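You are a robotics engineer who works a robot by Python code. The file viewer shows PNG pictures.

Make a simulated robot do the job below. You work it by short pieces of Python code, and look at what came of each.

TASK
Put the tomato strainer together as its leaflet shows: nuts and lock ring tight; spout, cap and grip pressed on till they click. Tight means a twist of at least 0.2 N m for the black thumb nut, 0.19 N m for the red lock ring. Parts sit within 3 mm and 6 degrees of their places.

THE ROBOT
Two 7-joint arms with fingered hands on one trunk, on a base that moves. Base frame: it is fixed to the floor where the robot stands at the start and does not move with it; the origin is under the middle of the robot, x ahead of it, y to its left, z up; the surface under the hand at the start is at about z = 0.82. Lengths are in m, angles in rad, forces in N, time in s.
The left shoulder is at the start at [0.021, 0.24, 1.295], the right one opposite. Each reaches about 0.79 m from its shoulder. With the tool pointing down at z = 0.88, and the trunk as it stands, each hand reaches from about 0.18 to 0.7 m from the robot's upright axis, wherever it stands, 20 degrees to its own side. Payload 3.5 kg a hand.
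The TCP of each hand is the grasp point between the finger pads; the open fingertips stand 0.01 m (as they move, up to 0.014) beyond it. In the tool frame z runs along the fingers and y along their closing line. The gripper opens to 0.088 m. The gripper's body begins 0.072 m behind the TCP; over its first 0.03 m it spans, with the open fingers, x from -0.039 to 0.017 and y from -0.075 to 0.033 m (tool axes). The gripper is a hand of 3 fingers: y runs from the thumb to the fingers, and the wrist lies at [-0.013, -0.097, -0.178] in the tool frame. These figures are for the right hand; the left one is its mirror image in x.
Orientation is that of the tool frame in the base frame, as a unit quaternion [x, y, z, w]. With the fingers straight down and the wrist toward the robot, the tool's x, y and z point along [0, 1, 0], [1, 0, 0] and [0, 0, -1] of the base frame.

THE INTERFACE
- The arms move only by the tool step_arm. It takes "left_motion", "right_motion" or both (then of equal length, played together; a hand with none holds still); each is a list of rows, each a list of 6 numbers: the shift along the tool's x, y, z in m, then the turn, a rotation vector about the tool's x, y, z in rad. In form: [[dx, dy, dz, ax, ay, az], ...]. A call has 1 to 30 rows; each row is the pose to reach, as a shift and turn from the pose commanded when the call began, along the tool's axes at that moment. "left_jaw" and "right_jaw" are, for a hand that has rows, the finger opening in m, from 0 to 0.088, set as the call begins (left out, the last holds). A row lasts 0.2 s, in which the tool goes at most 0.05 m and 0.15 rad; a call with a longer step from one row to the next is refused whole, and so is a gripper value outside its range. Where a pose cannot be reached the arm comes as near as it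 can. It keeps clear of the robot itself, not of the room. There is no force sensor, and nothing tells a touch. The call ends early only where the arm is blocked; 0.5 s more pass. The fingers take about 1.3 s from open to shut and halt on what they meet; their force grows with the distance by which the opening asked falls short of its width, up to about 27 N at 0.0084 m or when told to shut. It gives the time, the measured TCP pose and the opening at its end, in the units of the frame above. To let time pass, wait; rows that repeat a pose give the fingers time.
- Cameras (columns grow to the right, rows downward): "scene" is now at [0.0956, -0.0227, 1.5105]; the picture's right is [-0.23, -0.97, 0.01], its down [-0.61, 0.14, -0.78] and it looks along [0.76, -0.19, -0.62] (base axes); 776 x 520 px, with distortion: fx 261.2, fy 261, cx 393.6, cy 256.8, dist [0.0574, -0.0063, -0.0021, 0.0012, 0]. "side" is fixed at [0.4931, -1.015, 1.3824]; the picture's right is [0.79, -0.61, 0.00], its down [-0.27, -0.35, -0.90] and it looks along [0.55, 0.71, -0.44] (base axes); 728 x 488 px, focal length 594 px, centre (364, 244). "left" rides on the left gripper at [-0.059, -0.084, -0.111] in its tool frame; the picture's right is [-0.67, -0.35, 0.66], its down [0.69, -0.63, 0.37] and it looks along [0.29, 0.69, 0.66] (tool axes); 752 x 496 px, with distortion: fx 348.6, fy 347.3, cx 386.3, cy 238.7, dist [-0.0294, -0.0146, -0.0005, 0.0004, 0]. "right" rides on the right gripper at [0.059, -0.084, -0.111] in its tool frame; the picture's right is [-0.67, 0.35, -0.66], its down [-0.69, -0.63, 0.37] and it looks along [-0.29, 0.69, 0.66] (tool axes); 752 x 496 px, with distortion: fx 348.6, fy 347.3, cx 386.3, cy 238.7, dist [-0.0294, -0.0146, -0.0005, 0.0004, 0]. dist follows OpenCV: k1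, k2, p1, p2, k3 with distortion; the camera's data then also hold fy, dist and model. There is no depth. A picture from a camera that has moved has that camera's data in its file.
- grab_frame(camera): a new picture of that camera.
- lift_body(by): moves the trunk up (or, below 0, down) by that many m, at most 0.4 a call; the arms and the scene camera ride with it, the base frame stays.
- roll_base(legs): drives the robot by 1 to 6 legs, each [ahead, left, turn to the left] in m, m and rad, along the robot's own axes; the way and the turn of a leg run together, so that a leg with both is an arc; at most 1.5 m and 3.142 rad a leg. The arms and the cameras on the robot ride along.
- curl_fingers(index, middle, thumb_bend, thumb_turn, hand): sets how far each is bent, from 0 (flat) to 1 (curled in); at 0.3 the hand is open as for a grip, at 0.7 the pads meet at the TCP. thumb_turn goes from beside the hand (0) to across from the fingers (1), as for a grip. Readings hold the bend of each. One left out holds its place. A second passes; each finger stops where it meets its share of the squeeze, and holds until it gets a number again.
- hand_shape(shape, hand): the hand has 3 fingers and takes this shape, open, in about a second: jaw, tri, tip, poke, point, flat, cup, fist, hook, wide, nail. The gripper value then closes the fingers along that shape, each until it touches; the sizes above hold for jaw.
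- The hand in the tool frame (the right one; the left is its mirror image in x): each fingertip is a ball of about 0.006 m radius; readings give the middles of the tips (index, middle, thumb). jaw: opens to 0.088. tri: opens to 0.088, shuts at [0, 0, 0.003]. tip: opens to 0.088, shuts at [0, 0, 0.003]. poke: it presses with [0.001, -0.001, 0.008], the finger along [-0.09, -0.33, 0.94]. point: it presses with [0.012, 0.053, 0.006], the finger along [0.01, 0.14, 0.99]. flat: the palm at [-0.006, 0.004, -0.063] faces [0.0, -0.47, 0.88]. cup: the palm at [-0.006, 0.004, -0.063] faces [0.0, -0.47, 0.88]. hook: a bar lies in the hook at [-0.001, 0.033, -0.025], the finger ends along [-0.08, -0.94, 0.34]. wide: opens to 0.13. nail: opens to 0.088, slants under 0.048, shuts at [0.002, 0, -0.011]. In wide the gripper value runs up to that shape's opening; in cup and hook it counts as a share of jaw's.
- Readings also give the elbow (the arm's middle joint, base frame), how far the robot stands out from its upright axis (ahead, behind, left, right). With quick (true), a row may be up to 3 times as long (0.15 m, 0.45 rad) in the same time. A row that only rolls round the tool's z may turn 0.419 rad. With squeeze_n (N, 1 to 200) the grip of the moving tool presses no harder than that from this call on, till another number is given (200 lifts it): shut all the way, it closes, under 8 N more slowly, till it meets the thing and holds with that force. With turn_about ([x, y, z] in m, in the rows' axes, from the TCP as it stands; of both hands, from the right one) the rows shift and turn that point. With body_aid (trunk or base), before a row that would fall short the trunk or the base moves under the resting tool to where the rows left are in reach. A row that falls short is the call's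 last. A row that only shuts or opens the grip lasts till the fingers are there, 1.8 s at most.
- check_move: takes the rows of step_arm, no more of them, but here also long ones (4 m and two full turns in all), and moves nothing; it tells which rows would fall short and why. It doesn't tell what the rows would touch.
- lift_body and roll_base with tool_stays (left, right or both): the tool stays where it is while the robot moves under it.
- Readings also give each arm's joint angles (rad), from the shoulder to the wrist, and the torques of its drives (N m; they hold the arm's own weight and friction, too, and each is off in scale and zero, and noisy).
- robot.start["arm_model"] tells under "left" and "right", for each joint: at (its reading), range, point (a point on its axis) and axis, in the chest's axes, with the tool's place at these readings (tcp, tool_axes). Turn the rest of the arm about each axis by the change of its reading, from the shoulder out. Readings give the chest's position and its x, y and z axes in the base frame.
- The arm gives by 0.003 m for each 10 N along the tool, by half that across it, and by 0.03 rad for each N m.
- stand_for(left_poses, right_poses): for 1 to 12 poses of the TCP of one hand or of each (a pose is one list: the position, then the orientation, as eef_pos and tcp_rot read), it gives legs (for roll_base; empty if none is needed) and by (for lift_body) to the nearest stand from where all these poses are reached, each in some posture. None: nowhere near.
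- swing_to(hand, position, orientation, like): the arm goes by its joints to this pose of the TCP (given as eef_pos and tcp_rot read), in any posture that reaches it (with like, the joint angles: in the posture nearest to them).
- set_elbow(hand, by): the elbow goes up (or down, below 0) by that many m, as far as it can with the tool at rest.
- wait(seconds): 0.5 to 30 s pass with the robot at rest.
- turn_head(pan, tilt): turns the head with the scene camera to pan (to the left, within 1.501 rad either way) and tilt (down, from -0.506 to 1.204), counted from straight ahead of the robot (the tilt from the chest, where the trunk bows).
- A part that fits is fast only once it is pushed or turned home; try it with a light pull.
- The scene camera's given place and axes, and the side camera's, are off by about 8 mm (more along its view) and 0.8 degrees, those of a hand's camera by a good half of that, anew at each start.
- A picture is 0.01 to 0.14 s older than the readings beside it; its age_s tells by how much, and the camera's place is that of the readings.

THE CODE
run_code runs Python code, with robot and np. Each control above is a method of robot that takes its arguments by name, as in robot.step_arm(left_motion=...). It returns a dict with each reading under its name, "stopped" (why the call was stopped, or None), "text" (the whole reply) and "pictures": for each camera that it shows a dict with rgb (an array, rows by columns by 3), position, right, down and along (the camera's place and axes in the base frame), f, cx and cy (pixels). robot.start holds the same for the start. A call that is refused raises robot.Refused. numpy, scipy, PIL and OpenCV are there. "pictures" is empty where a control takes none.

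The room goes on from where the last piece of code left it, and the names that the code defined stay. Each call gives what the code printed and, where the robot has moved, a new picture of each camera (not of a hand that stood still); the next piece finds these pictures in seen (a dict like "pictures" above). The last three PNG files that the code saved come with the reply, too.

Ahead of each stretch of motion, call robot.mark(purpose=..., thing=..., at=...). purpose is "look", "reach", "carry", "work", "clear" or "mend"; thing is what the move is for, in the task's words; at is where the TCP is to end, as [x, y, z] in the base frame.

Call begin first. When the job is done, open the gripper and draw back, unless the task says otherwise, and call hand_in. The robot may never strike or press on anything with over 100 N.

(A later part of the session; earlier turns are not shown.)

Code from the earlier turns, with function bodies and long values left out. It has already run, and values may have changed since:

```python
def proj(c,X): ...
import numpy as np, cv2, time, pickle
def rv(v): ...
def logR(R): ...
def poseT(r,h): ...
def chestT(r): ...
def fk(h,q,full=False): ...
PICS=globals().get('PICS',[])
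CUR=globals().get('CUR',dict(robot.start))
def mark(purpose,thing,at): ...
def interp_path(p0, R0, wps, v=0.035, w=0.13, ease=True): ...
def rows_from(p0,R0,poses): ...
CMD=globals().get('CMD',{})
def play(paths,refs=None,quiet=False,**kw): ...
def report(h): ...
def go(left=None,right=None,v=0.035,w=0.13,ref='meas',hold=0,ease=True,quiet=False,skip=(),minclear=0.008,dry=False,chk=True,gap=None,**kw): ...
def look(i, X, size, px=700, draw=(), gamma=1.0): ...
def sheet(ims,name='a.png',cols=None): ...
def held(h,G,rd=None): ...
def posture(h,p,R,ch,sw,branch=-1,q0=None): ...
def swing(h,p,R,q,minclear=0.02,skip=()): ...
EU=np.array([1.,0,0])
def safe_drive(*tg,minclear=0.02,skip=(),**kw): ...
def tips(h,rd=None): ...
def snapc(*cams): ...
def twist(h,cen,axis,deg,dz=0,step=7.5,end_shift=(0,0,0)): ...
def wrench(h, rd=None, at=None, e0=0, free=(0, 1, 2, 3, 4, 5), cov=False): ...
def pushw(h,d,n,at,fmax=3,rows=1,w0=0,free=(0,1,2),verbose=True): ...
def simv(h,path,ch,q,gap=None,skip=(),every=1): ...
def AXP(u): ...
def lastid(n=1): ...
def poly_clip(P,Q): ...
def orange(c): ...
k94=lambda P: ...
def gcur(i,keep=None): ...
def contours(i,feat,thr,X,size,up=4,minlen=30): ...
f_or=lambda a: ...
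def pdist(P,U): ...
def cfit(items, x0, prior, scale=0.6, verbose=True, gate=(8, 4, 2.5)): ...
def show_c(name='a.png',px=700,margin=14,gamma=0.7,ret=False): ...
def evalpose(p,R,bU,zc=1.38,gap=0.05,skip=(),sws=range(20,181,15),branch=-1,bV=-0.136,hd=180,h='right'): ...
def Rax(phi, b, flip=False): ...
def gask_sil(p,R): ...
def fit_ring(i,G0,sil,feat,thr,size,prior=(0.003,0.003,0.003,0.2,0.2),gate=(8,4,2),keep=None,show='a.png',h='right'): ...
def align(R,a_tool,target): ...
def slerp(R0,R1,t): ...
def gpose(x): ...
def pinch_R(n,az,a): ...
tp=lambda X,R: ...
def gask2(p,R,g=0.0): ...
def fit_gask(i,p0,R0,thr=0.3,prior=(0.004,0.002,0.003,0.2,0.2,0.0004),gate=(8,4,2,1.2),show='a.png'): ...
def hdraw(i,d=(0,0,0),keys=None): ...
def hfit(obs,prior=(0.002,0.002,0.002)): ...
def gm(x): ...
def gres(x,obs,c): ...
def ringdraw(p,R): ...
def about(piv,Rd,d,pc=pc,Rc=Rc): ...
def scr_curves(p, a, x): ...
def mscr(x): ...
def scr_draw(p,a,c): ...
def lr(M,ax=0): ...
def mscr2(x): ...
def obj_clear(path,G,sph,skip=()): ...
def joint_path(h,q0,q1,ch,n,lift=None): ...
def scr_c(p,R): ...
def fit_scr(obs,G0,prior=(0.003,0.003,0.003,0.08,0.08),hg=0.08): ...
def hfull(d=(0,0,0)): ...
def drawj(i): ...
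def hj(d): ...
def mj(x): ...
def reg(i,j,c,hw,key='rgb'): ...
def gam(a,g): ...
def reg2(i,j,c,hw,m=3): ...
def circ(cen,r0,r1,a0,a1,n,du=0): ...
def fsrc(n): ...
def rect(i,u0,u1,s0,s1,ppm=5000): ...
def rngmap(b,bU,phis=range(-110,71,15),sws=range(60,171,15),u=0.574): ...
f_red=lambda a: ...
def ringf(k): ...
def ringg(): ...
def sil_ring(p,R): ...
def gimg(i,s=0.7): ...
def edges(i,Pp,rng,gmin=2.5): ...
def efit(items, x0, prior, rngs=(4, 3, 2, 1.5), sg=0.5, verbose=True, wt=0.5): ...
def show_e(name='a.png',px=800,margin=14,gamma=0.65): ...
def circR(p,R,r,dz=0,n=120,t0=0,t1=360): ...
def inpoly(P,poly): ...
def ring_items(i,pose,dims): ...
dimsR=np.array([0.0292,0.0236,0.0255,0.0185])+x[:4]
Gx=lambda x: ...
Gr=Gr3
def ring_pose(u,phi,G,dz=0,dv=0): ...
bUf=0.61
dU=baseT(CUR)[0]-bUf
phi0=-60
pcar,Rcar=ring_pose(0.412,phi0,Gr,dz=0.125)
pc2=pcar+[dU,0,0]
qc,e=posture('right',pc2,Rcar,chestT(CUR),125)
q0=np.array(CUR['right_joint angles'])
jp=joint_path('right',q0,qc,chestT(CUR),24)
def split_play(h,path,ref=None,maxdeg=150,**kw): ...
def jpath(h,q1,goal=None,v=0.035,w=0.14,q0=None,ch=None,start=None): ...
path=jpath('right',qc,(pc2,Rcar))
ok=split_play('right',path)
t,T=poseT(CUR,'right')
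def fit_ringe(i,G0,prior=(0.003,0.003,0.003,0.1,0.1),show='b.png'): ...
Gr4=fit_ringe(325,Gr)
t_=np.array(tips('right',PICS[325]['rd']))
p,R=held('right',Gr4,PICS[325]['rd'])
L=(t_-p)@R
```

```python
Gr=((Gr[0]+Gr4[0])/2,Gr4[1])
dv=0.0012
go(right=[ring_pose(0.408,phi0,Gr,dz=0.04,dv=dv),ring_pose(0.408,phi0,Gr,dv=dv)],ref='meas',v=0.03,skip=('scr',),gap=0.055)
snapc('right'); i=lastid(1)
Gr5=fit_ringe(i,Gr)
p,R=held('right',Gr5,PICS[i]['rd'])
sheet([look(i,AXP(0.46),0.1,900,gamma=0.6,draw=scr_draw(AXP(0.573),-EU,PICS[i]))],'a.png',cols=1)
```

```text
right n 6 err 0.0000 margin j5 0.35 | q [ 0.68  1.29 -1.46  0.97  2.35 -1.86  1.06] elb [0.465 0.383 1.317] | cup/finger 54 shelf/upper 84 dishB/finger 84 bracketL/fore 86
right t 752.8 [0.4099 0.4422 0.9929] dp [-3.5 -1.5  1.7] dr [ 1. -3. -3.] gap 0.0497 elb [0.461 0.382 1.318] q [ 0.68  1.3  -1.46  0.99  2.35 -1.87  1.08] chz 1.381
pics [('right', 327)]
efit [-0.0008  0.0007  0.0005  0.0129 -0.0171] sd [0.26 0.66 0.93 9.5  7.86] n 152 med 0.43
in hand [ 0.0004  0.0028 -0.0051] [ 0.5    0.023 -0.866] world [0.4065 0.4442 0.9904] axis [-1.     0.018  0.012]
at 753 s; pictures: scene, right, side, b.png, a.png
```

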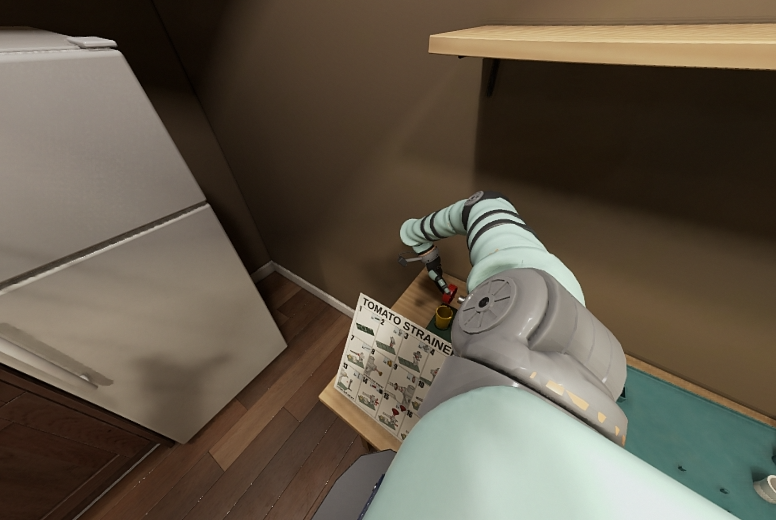

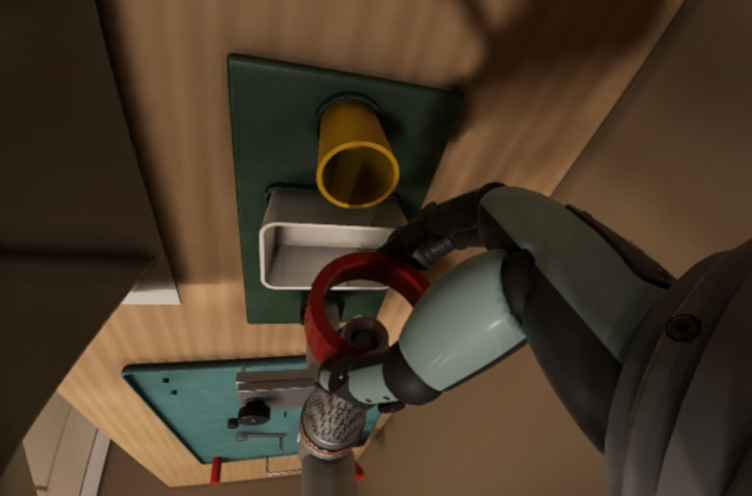

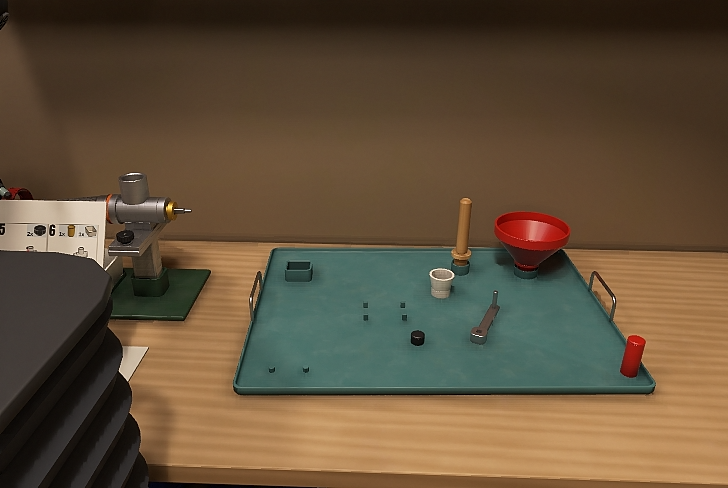

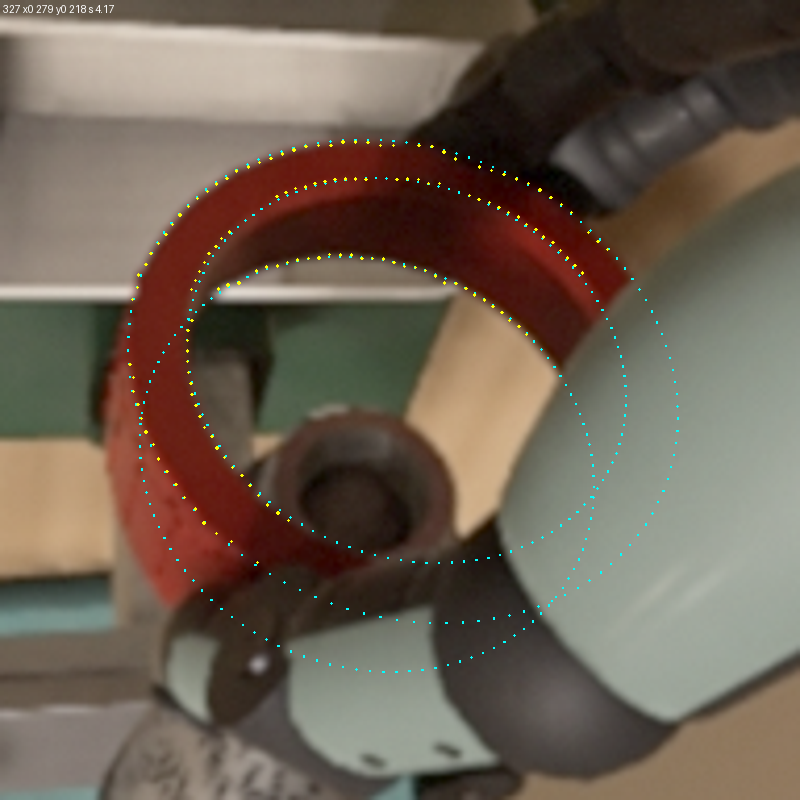

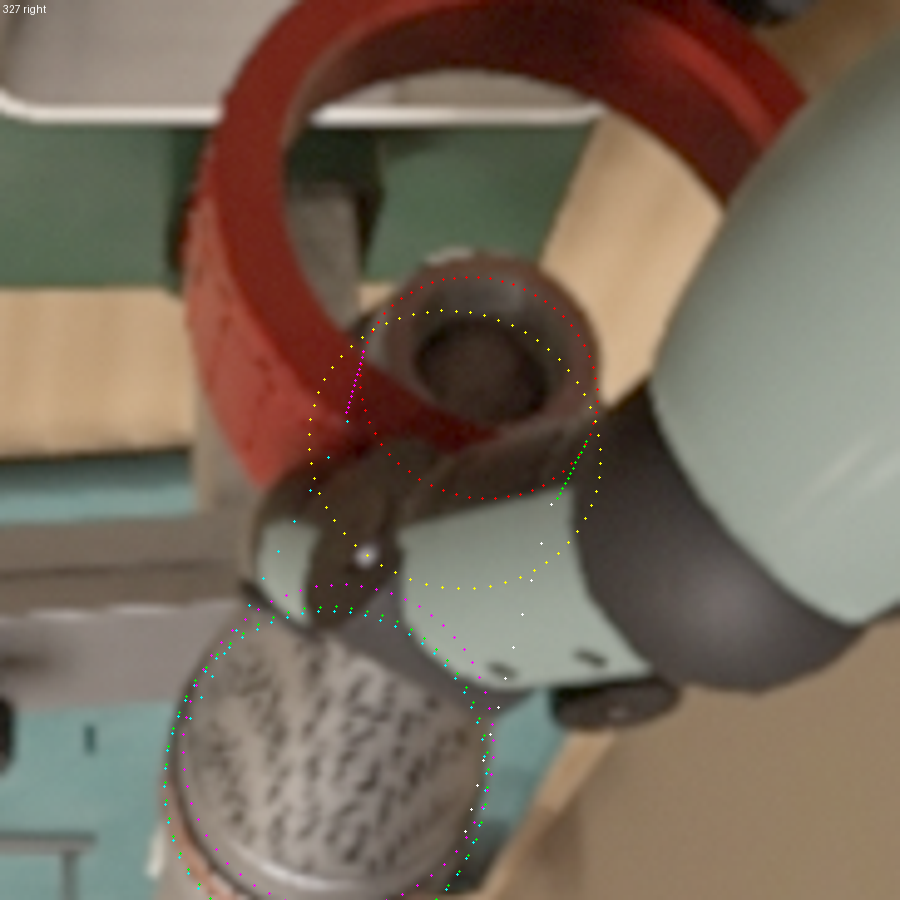

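```python
Gr=((Gr[0]+Gr5[0])/2,Gr[1]@rv(0.5*logR(Gr[1].T@Gr5[1])))
w0=wrench('right',free=(0,1,2))[:3]; print(w0.round(1))
go(right=[ring_pose(0.45,phi0,Gr,dv=0.001,dz=-0.002),ring_pose(0.528,phi0,Gr,dv=0.001,dz=-0.0012)],ref='meas',v=0.02,skip=('scr',),gap=0.055)
print(wrench('right',free=(0,1,2))[:3].round(1))
snapc('right','side'); i,j=lastid(2)
Gr5=fit_ringe(i,Gr)
p,R=held('right',Gr5,PICS[i]['rd'])
sheet([look(i,AXP(0.54),0.11,900,gamma=0.6,draw=scr_draw(AXP(0.573),-EU,PICS[i])),look(j,AXP(0.555)+[0,0,0.01],0.09,900,gamma=0.6,draw=[circR(p,R,0.0296),circR(p,R,0.0296,-0.019),circR(p,R,0.0266,-0.019)]+hdraw(j))],'a.png',cols=2)
```

```text
[-1.1  0.5  1.2]
right n 8 err 0.0000 margin j5 0.52 | q [ 0.44  1.56 -1.47  1.39  2.21 -1.53  1.  ] elb [0.535 0.41  1.365] | hTube/finger 13 gasket/finger 28 hCollar/finger 32 postP/finger 45
right t 755.0 [0.5302 0.4473 0.9911] dp [-2.8  4.2  0.8] dr [-5. -1. -0.] gap 0.0504 elb [0.534 0.412 1.362] q [ 0.44  1.56 -1.45  1.37  2.22 -1.55  0.99] chz 1.381
[-0.8  0.7  2.2]
pics [('right', 328), ('side', 329)]
efit [-0.0019  0.0016  0.0025  0.0079 -0.0309] sd [ 0.31  0.7   1.03 11.74  9.38] n 127 med 0.33
in hand [-0.0011  0.004  -0.0028] [ 0.487  0.007 -0.874] world [0.5298 0.4502 0.9892] axis [-0.999  0.014  0.029]
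at 755 s; pictures: scene, right, side, b.png, a.png
```

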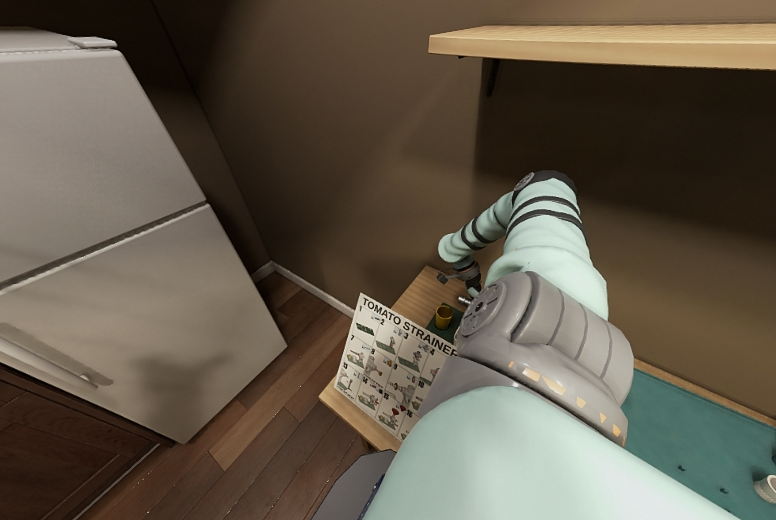

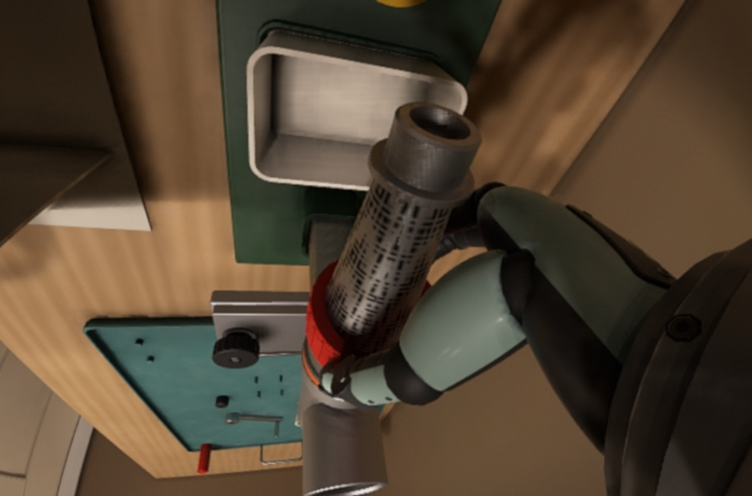

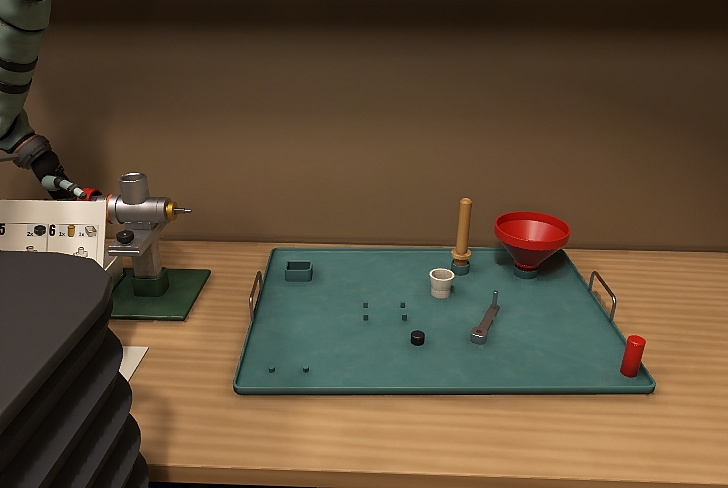

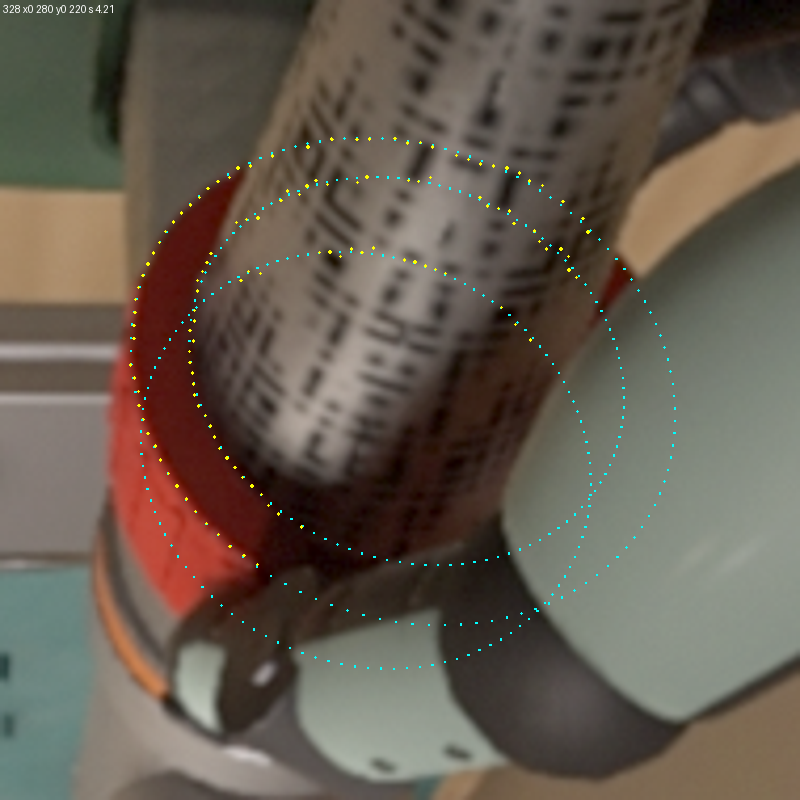

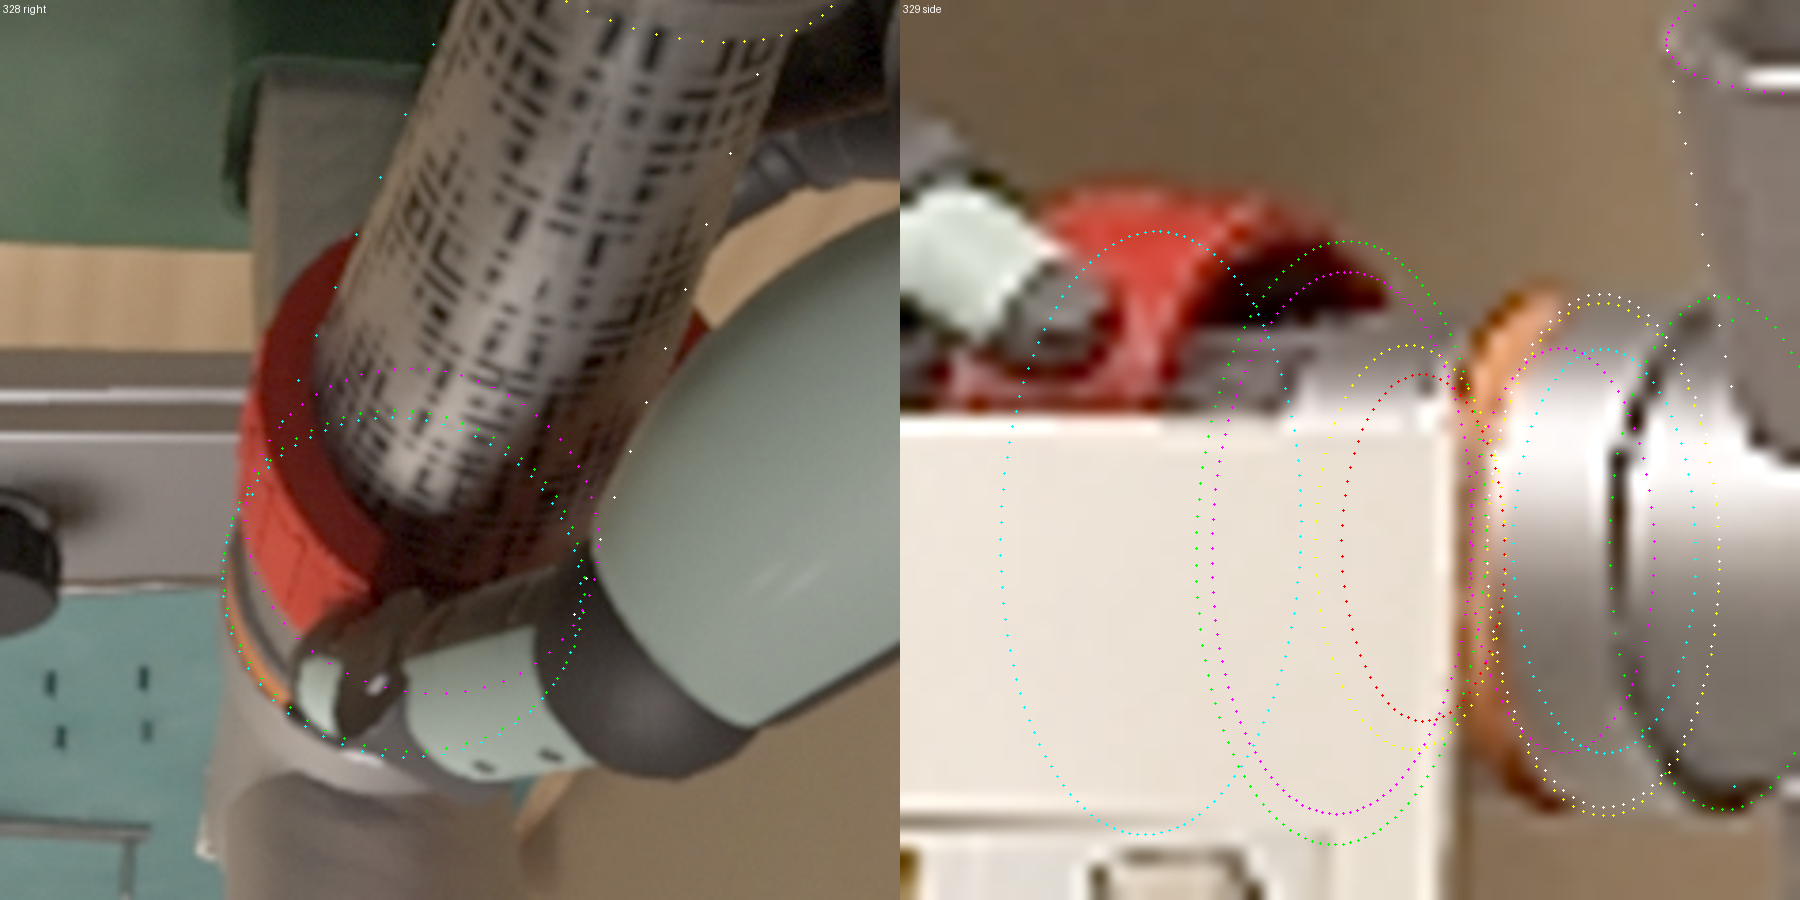

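```python
p,R=CMD['right']
d=np.array([0,-0.003,-0.0033])
play({'right':[(p+d*0.6+[0.002,0,0],R),(p+d+[0.007,0,0],R),(p+d+[0.013,0,0],R),(p+d+[0.017,0,0],R)]},quiet=True); report('right')
print(wrench('right',free=(0,1,2))[:3].round(1))
snapc('right','side'); i,j=lastid(2)
p,R=held('right',Gr,PICS[i]['rd']); print(p,R[:,2])
sheet([look(i,AXP(0.555),0.1,900,gamma=0.55,draw=scr_draw(AXP(0.573),-EU,PICS[i])+[circR(p,R,0.0296),circR(p,R,0.0237)]),look(j,AXP(0.56)+[0,0,0.01],0.09,900,gamma=0.6,draw=[circR(p,R,0.0305),circR(p,R,0.0305,-0.019),circR(p,R,0.0266,-0.019)]+hdraw(j,keys=('go',)))],'a.png',cols=2)
```

```text
right t 756.3 [0.5473 0.4433 0.9899] dp [-2.7  3.2  2.9] dr [-5. -1. -0.] gap 0.0477 elb [0.541 0.41  1.368] q [ 0.4   1.59 -1.46  1.42  2.19 -1.49  0.98] chz 1.383
[-1.   0.3  2.3]
pics [('right', 330), ('side', 331)]
[0.5432 0.4452 0.9866] [-1.      0.001   0.0006]
at 756 s; pictures: scene, right, side, a.png
```

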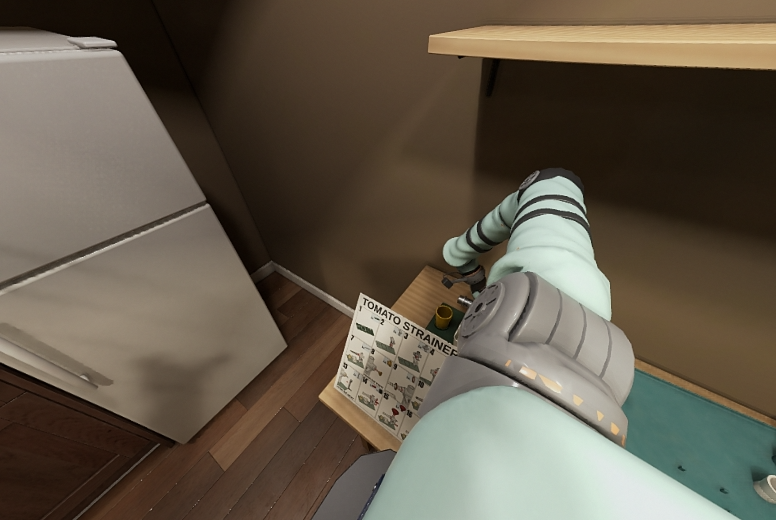

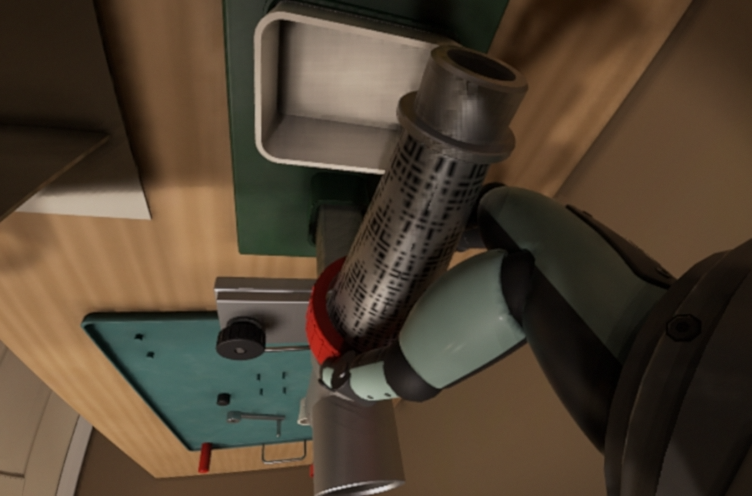

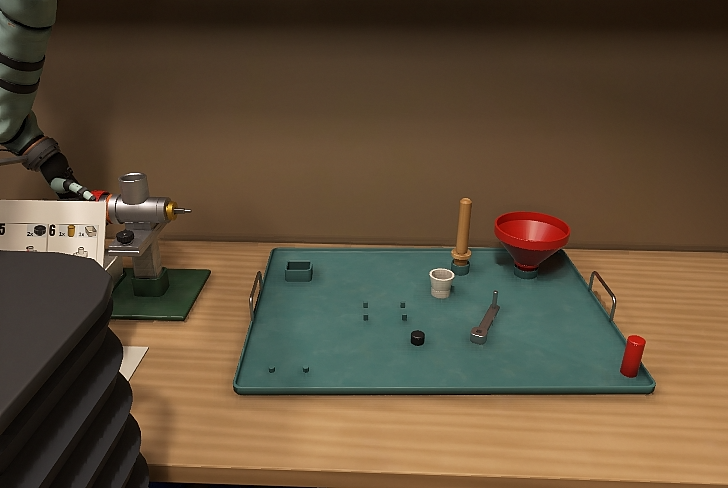

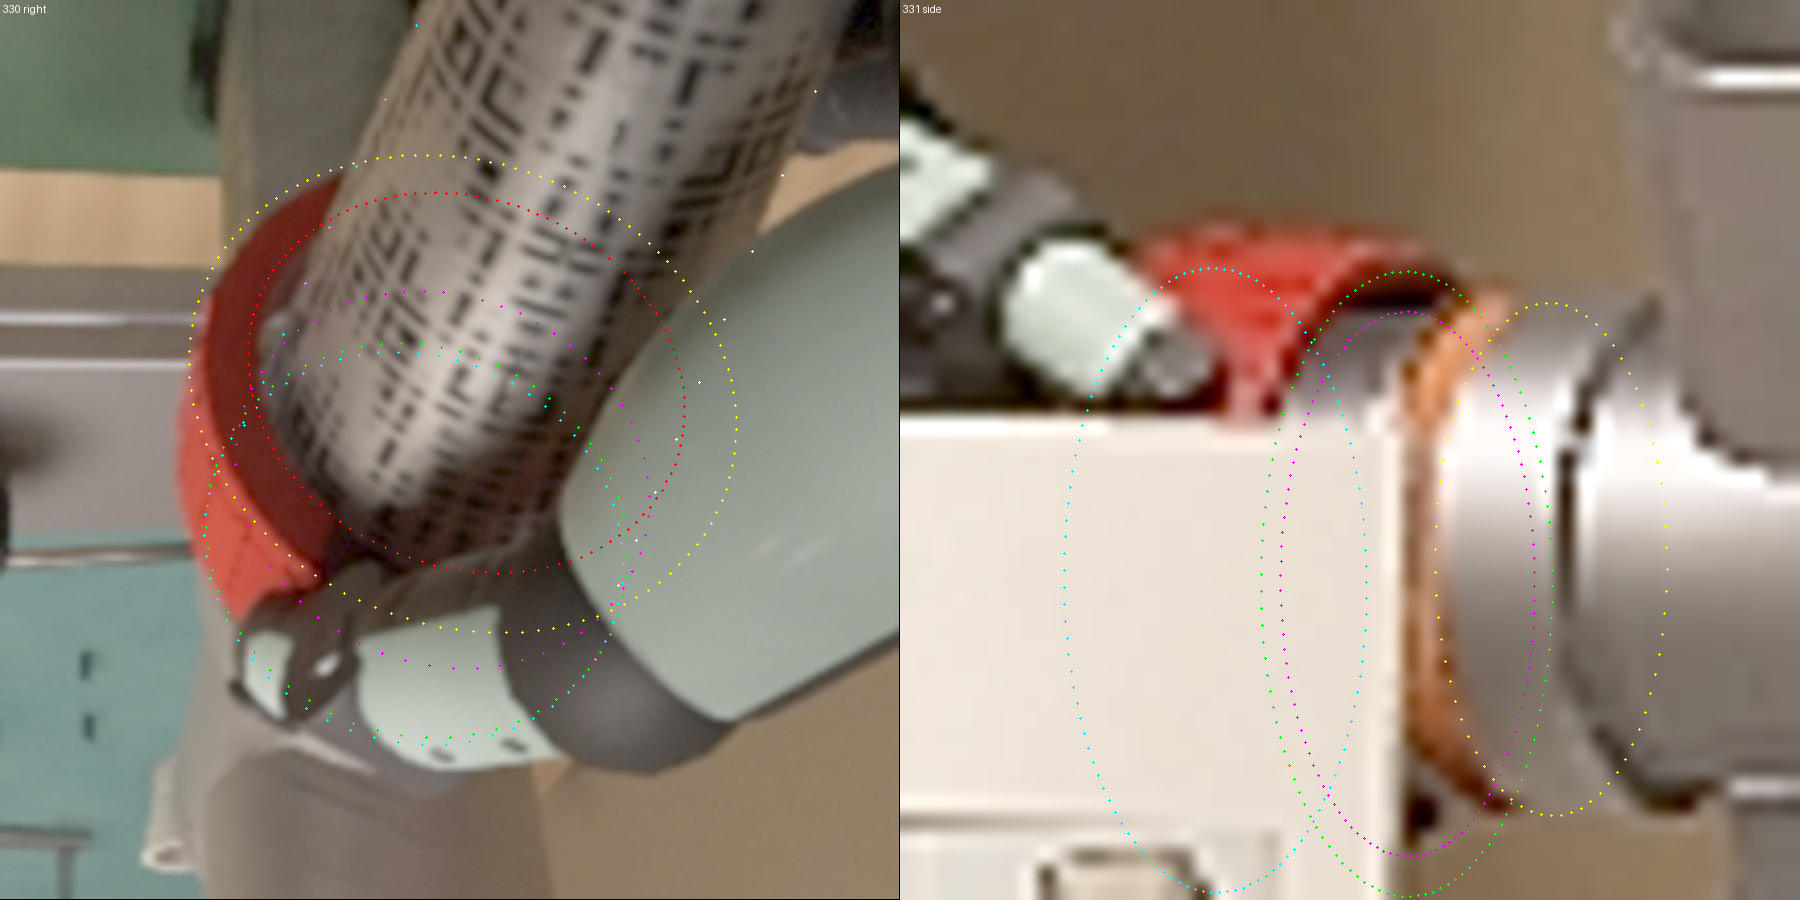

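```python
t,T=poseT(CUR,'right'); print(((np.array(tips('right'))-t)@T).round(4).tolist(),CUR['right_bend'])
w0=np.array([-0.9,0.5,2.2])
p,R=CMD['right']; play({'right':[(p+[0.004,0.0003,-0.001],R)]},quiet=True)
ok=pushw('right',[0.016,0,0],7,None,fmax=2.5,rows=1,w0=w0); print(ok)
snapc('right','side'); i,j=lastid(2)
t,T=poseT(CUR,'right'); print(((np.array(tips('right'))-t)@T).round(4).tolist(),CUR['right_bend'])
p,R=held('right',Gr,PICS[i]['rd']); print(p,R[:,2])
sheet([look(i,AXP(0.565),0.1,900,gamma=0.55),look(j,AXP(0.57)+[0,0,0.0],0.1,900,gamma=0.6)],'a.png',cols=2)
```

```text
[[0.0041, 0.0286, 0.0034], [-0.0091, 0.0311, 0.0034], [0.0, -0.0311, 0.0028]] [0.49, 0.47, 0.49, 1.0]
0 moved [2.5 0.3 0.9] F [ 0.   0.1 -1.3] gap 0.0477
1 moved [ 3.7  0.3 -0.4] F [-0.  -0.2 -0.3] gap 0.0477
2 moved [ 8.3  0.8 -1. ] F [ 0.3  0.3 -2. ] gap 0.0475
3 moved [ 9.6  0.5 -0.1] F [-0.1 -0.2 -0.2] gap 0.0475
4 moved [11.3 -0.5  0.1] F [ 0.1 -0.1  0. ] gap 0.0475
5 moved [13.4  1.   0.1] F [ 1.2 -0.2  0.1] gap 0.0455
6 moved [14.7 -0.2  0.5] F [ 3.5 -0.3 -0.3] gap 0.0458
False
pics [('right', 332), ('side', 333)]
[[0.0054, 0.029, 0.0036], [-0.0084, 0.0296, 0.0029], [-0.0, -0.0296, 0.0017]] [0.49, 0.48, 0.5, 1.0]
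[0.5625 0.4463 0.9872] [-1.      0.0001  0.0027]
at 761 s; pictures: scene, right, side, a.png
```

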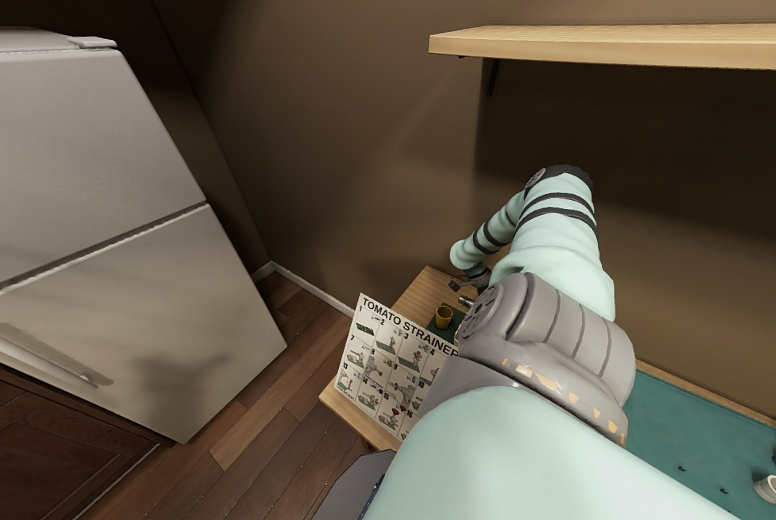

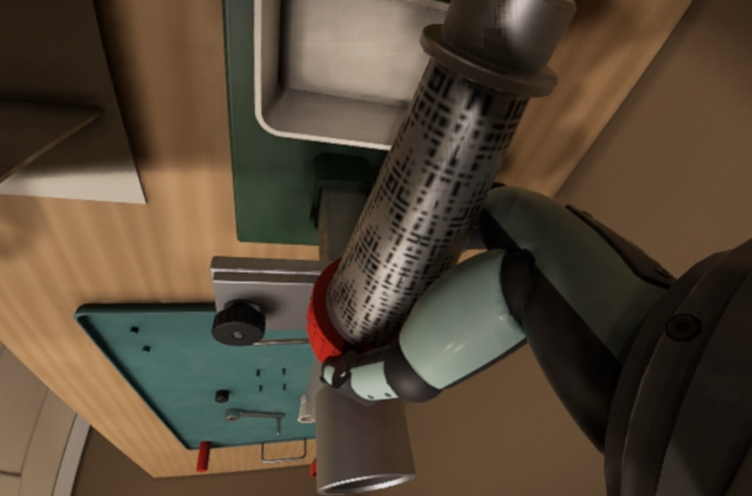

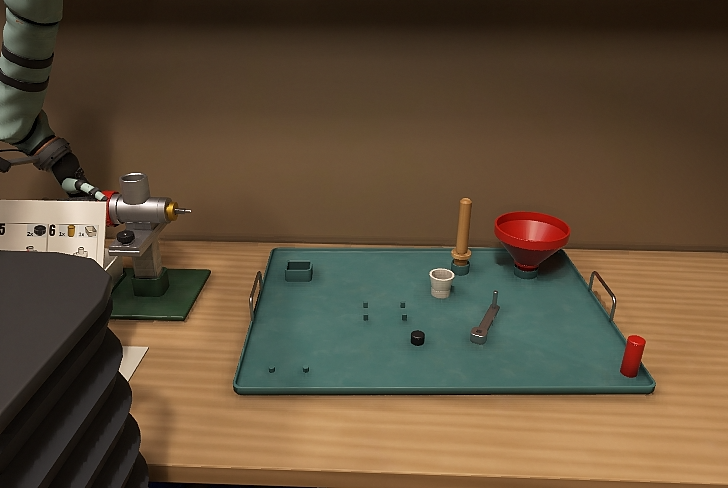

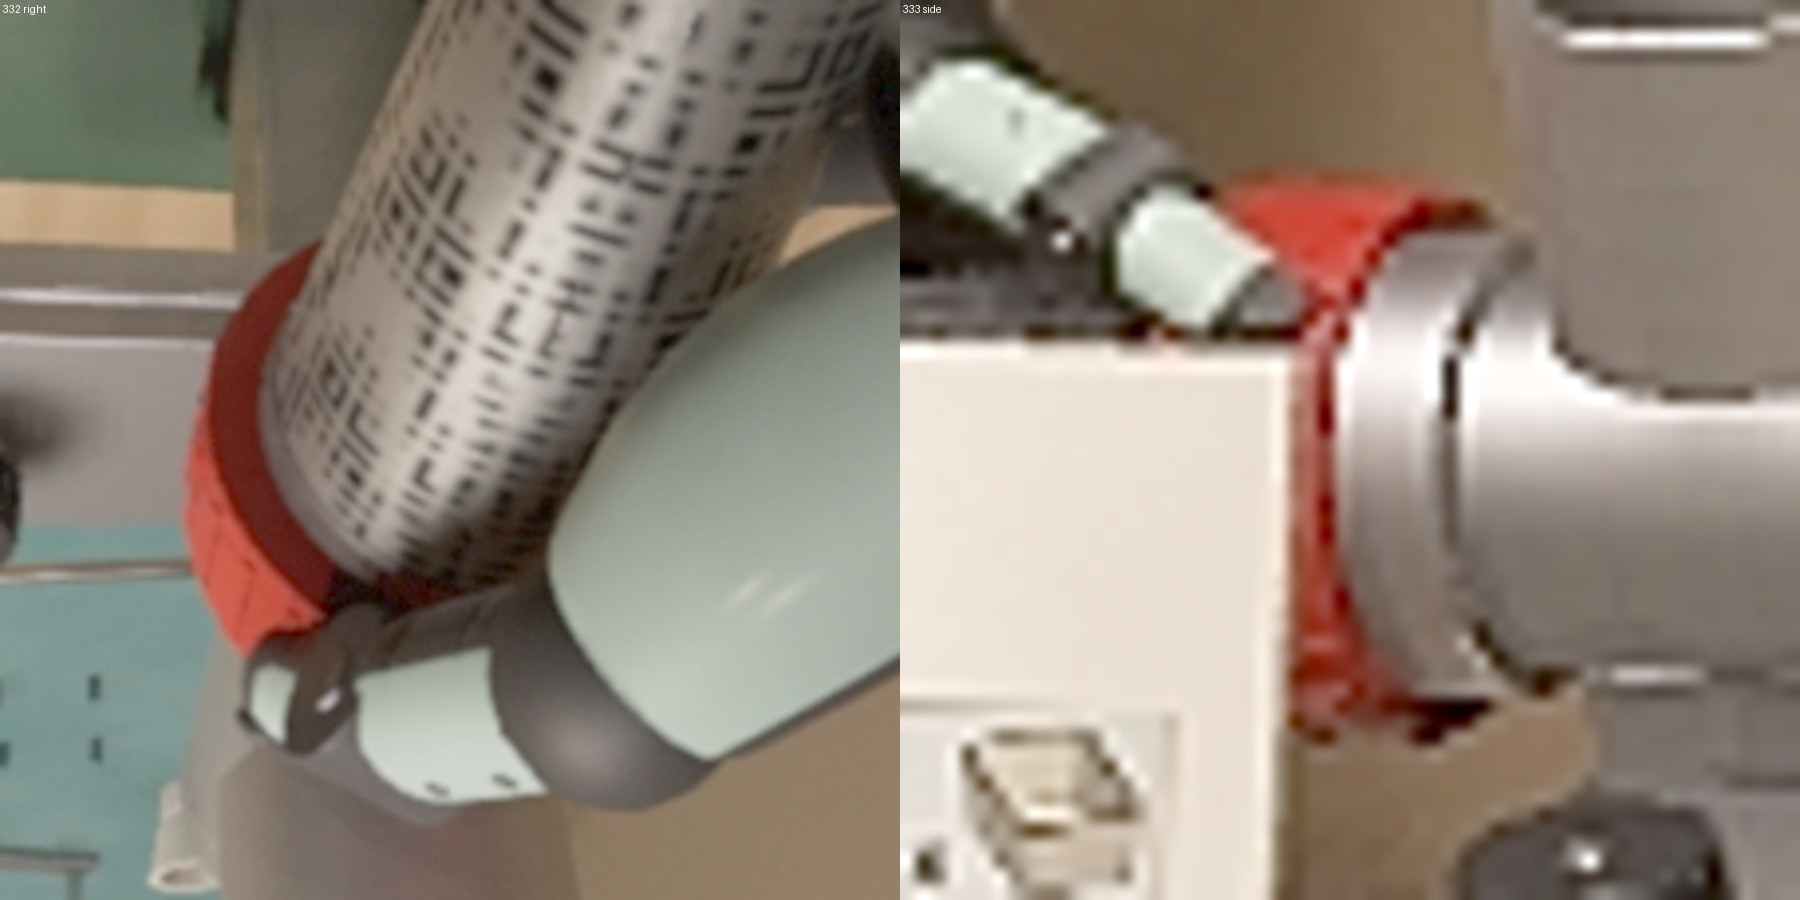

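```python
mark('work','red lock ring',AXP(0.568))
def gripcen(): p,R=CMD['right']; return p+R@np.array([-0.001,0,0.0025])
def tq(): 
    t,T=poseT(CUR,'right'); w,sd=wrench('right',None,t+T@np.array([-0.001,0,0.0025]),free=(0,1,2,3),cov=True); return w[:4],sd[3]
print(tq())
cen=gripcen()
for k,deg in enumerate((25,25,18)):
    r=play({'right':twist('right',cen,EU,deg,dz=0.0001)},quiet=True,**({'squeeze_n':10} if k==0 else {}))
    w,sd=tq(); print(k,w.round(2),'gap',CUR['right_finger_gap'],poseT(CUR,'right')[0].round(4),np.round(CUR['right_joint angles'],2))
    if w[3]>0.3 or r['stopped']: break
snapc('right','side'); i,j=lastid(2)
sheet([look(i,AXP(0.565),0.1,900,gamma=0.55),look(j,AXP(0.57)+[0,0,0.0],0.1,900,gamma=0.6)],'a.png',cols=2)
```

```text
(array([ 2.6012, -0.1163,  2.1592,  0.1028]), np.float64(0.07970646424434309))
0 [ 0.56 -0.6   3.37  0.17] gap 0.0461 [0.5677 0.4444 0.9884] [ 0.41  1.66 -1.52  1.71  1.78 -1.48  1.62]
1 [ 0.9  -1.98  4.14  0.02] gap 0.0462 [0.568  0.4441 0.9883] [ 0.47  1.57 -1.6   1.83  1.64 -1.82  2.31]
2 [ 1.17 -2.69  3.81  0.01] gap 0.0464 [0.5671 0.4429 0.9866] [ 0.52  1.45 -1.7   1.81  1.72 -2.13  2.8 ]
pics [('right', 334), ('side', 335)]
at 765 s; pictures: scene, right, side, a.png
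```

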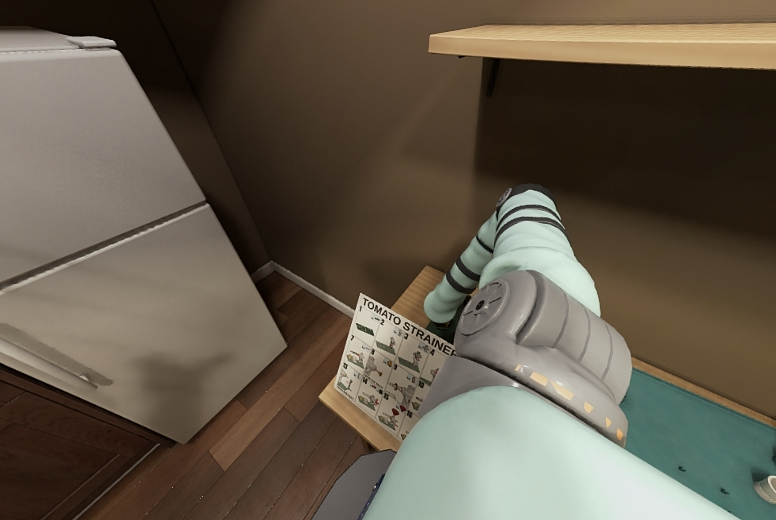

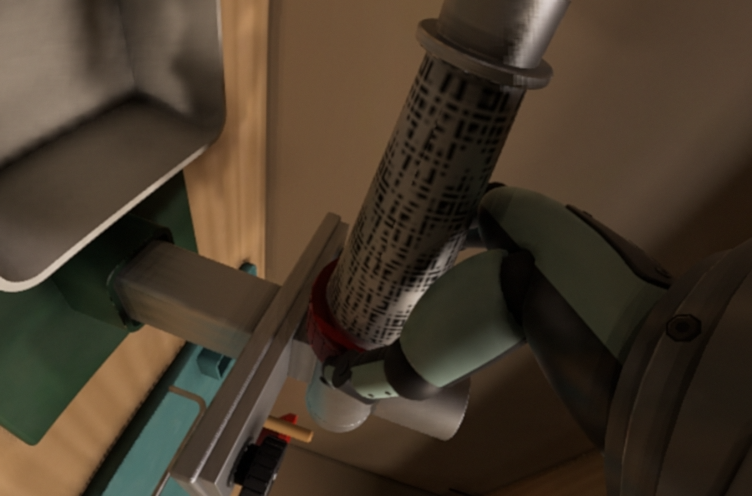

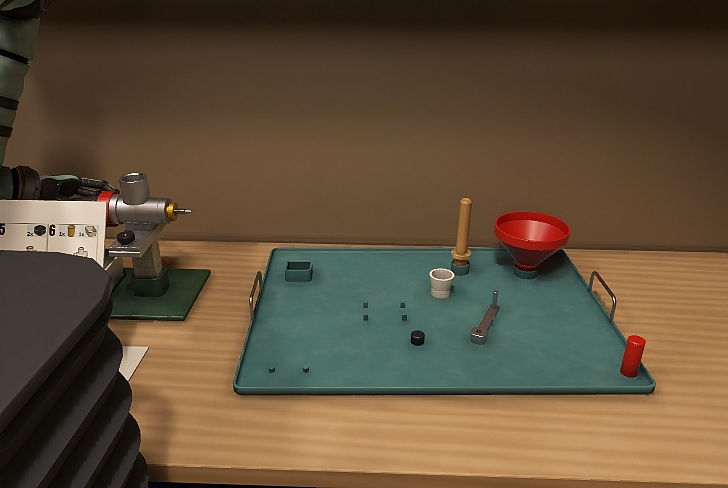

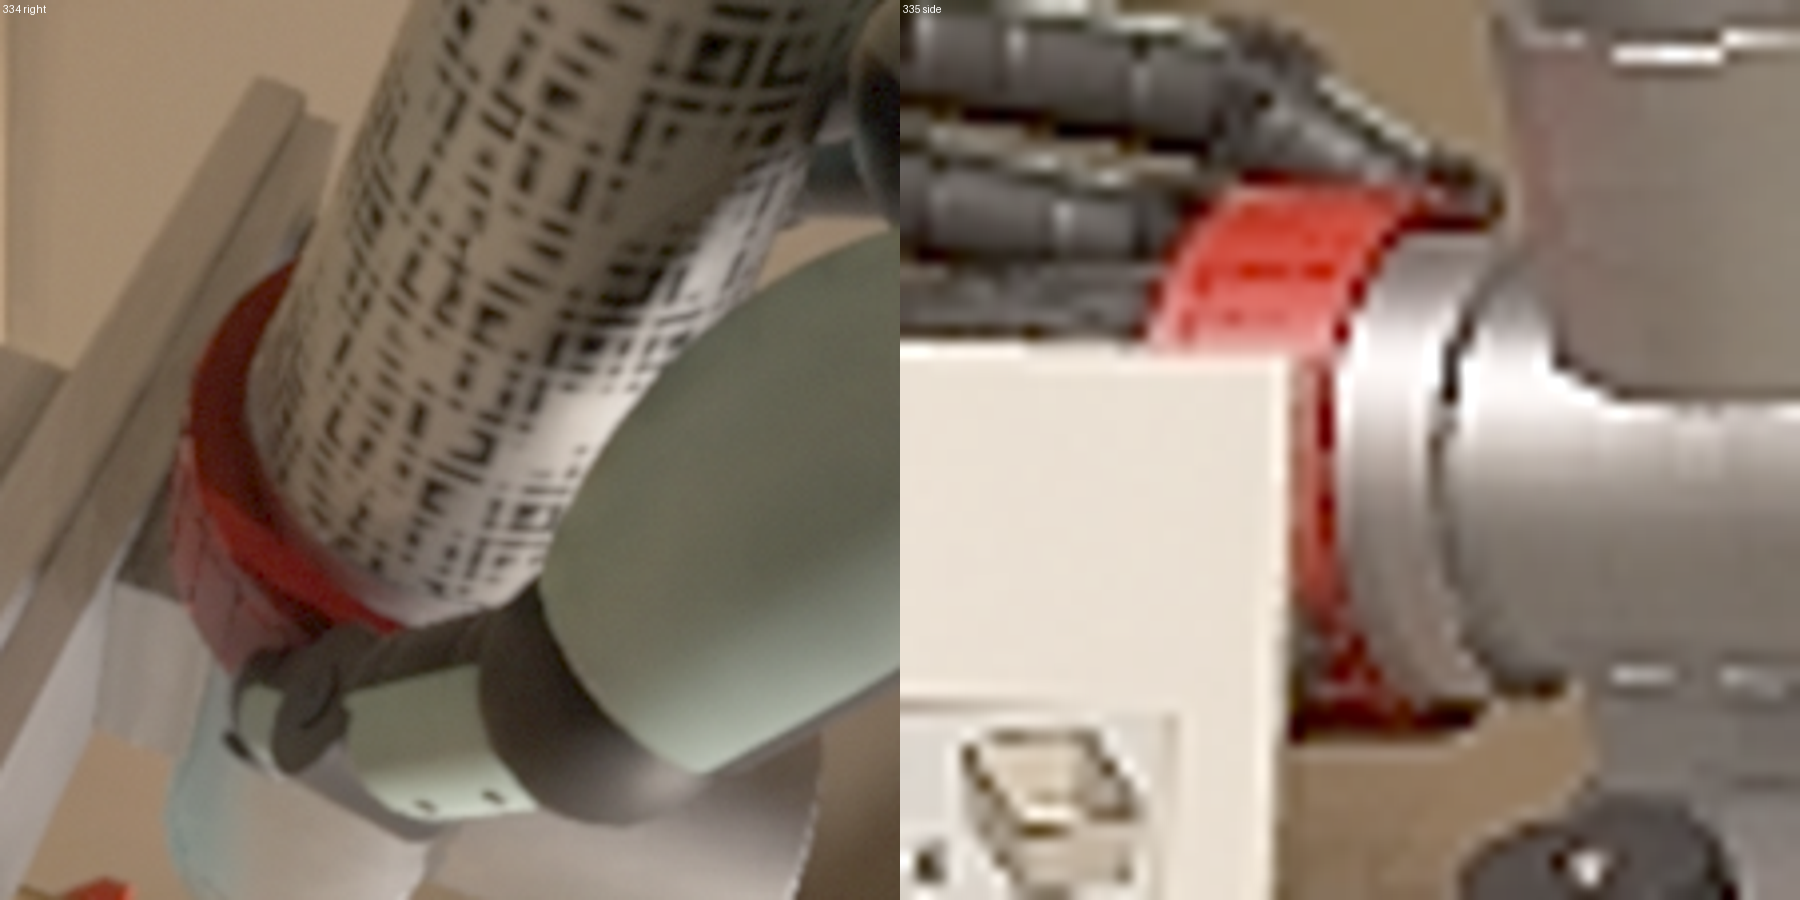

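```python
def ringw(i):
    # sub-pixel shift of ring and housing in the side picture, against picture 335
    c=PICS[335]; a=reg2(335,i,proj(c,(AXP(0.558)+[0,-0.016,0.025])[None])[0],(4,3)); b=reg2(335,i,proj(c,(AXP(0.589)+[0,-0.024,0.004])[None])[0],(3,9)); m=reg2(335,i,proj(c,(AXP(0.577)+[0,-0.025,0.006])[None])[0],(2,8))
    return (a[0]*1.75/0.89).round(2),(m[0]*1.75/0.89).round(2),(b[0]*1.75/0.89).round(2)
total=68
def stroke(back=72,fwd=(36,36),shift=(0,0,0),push=0.0012,sq=9,tmax=0.25,dzs=0.0004):
    global total
    p,R=CMD['right']; cen=gripcen()
    play({'right':[(p,R)]*2+twist('right',cen,EU,-back,end_shift=np.array(shift)-[push,0,0])},quiet=True,right_jaw=0.074)
    wf=tq()[0]; snapc('side'); j=lastid(1)
    p,R=CMD['right']; play({'right':[(p,R)]},quiet=True,right_jaw=0.044,squeeze_n=sq); g=CUR['right_finger_gap']
    print('free',wf.round(2),'gap',g,'ring shift',ringw(j))
    cen=gripcen()
    for k,deg in enumerate(fwd):
        r=play({'right':twist('right',cen,EU,deg,dz=(push if k==0 else 0)+dzs*deg/36)},quiet=True); total+=deg
        w=tq()[0]; print('  ',total,w.round(2),'gap',CUR['right_finger_gap'],poseT(CUR,'right')[0].round(4),'j7',round(CUR['right_joint angles'][6],2))
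        if w[3]>tmax or r['stopped']: return False
    return True
stroke(back=73,shift=(0,0.0012,-0.0007))
snapc('right','side'); i,j=lastid(2); print(ringw(j))
sheet([look(i,AXP(0.565),0.1,600,gamma=0.55),look(j-2,AXP(0.57),0.1,600,gamma=0.6),look(j,AXP(0.57),0.1,600,gamma=0.6)],'a.png',cols=3)
```

```text
pics [('side', 336)]
free [-1.24  0.62  1.19  0.  ] gap 0.0535 ring shift (np.float64(0.59), np.float64(-0.03), np.float64(-1.05))
   104 [-0.23 -0.8   4.59  0.07] gap 0.0511 [0.568  0.4461 0.9874] j7 1.78
   140 [ 0.91 -3.44  2.51  0.16] gap 0.051 [0.5685 0.4449 0.9874] j7 2.77
pics [('right', 337), ('side', 338)]
(np.float64(-0.37), np.float64(-0.1), np.float64(-0.99))
at 773 s; pictures: scene, right, side, a.png
```

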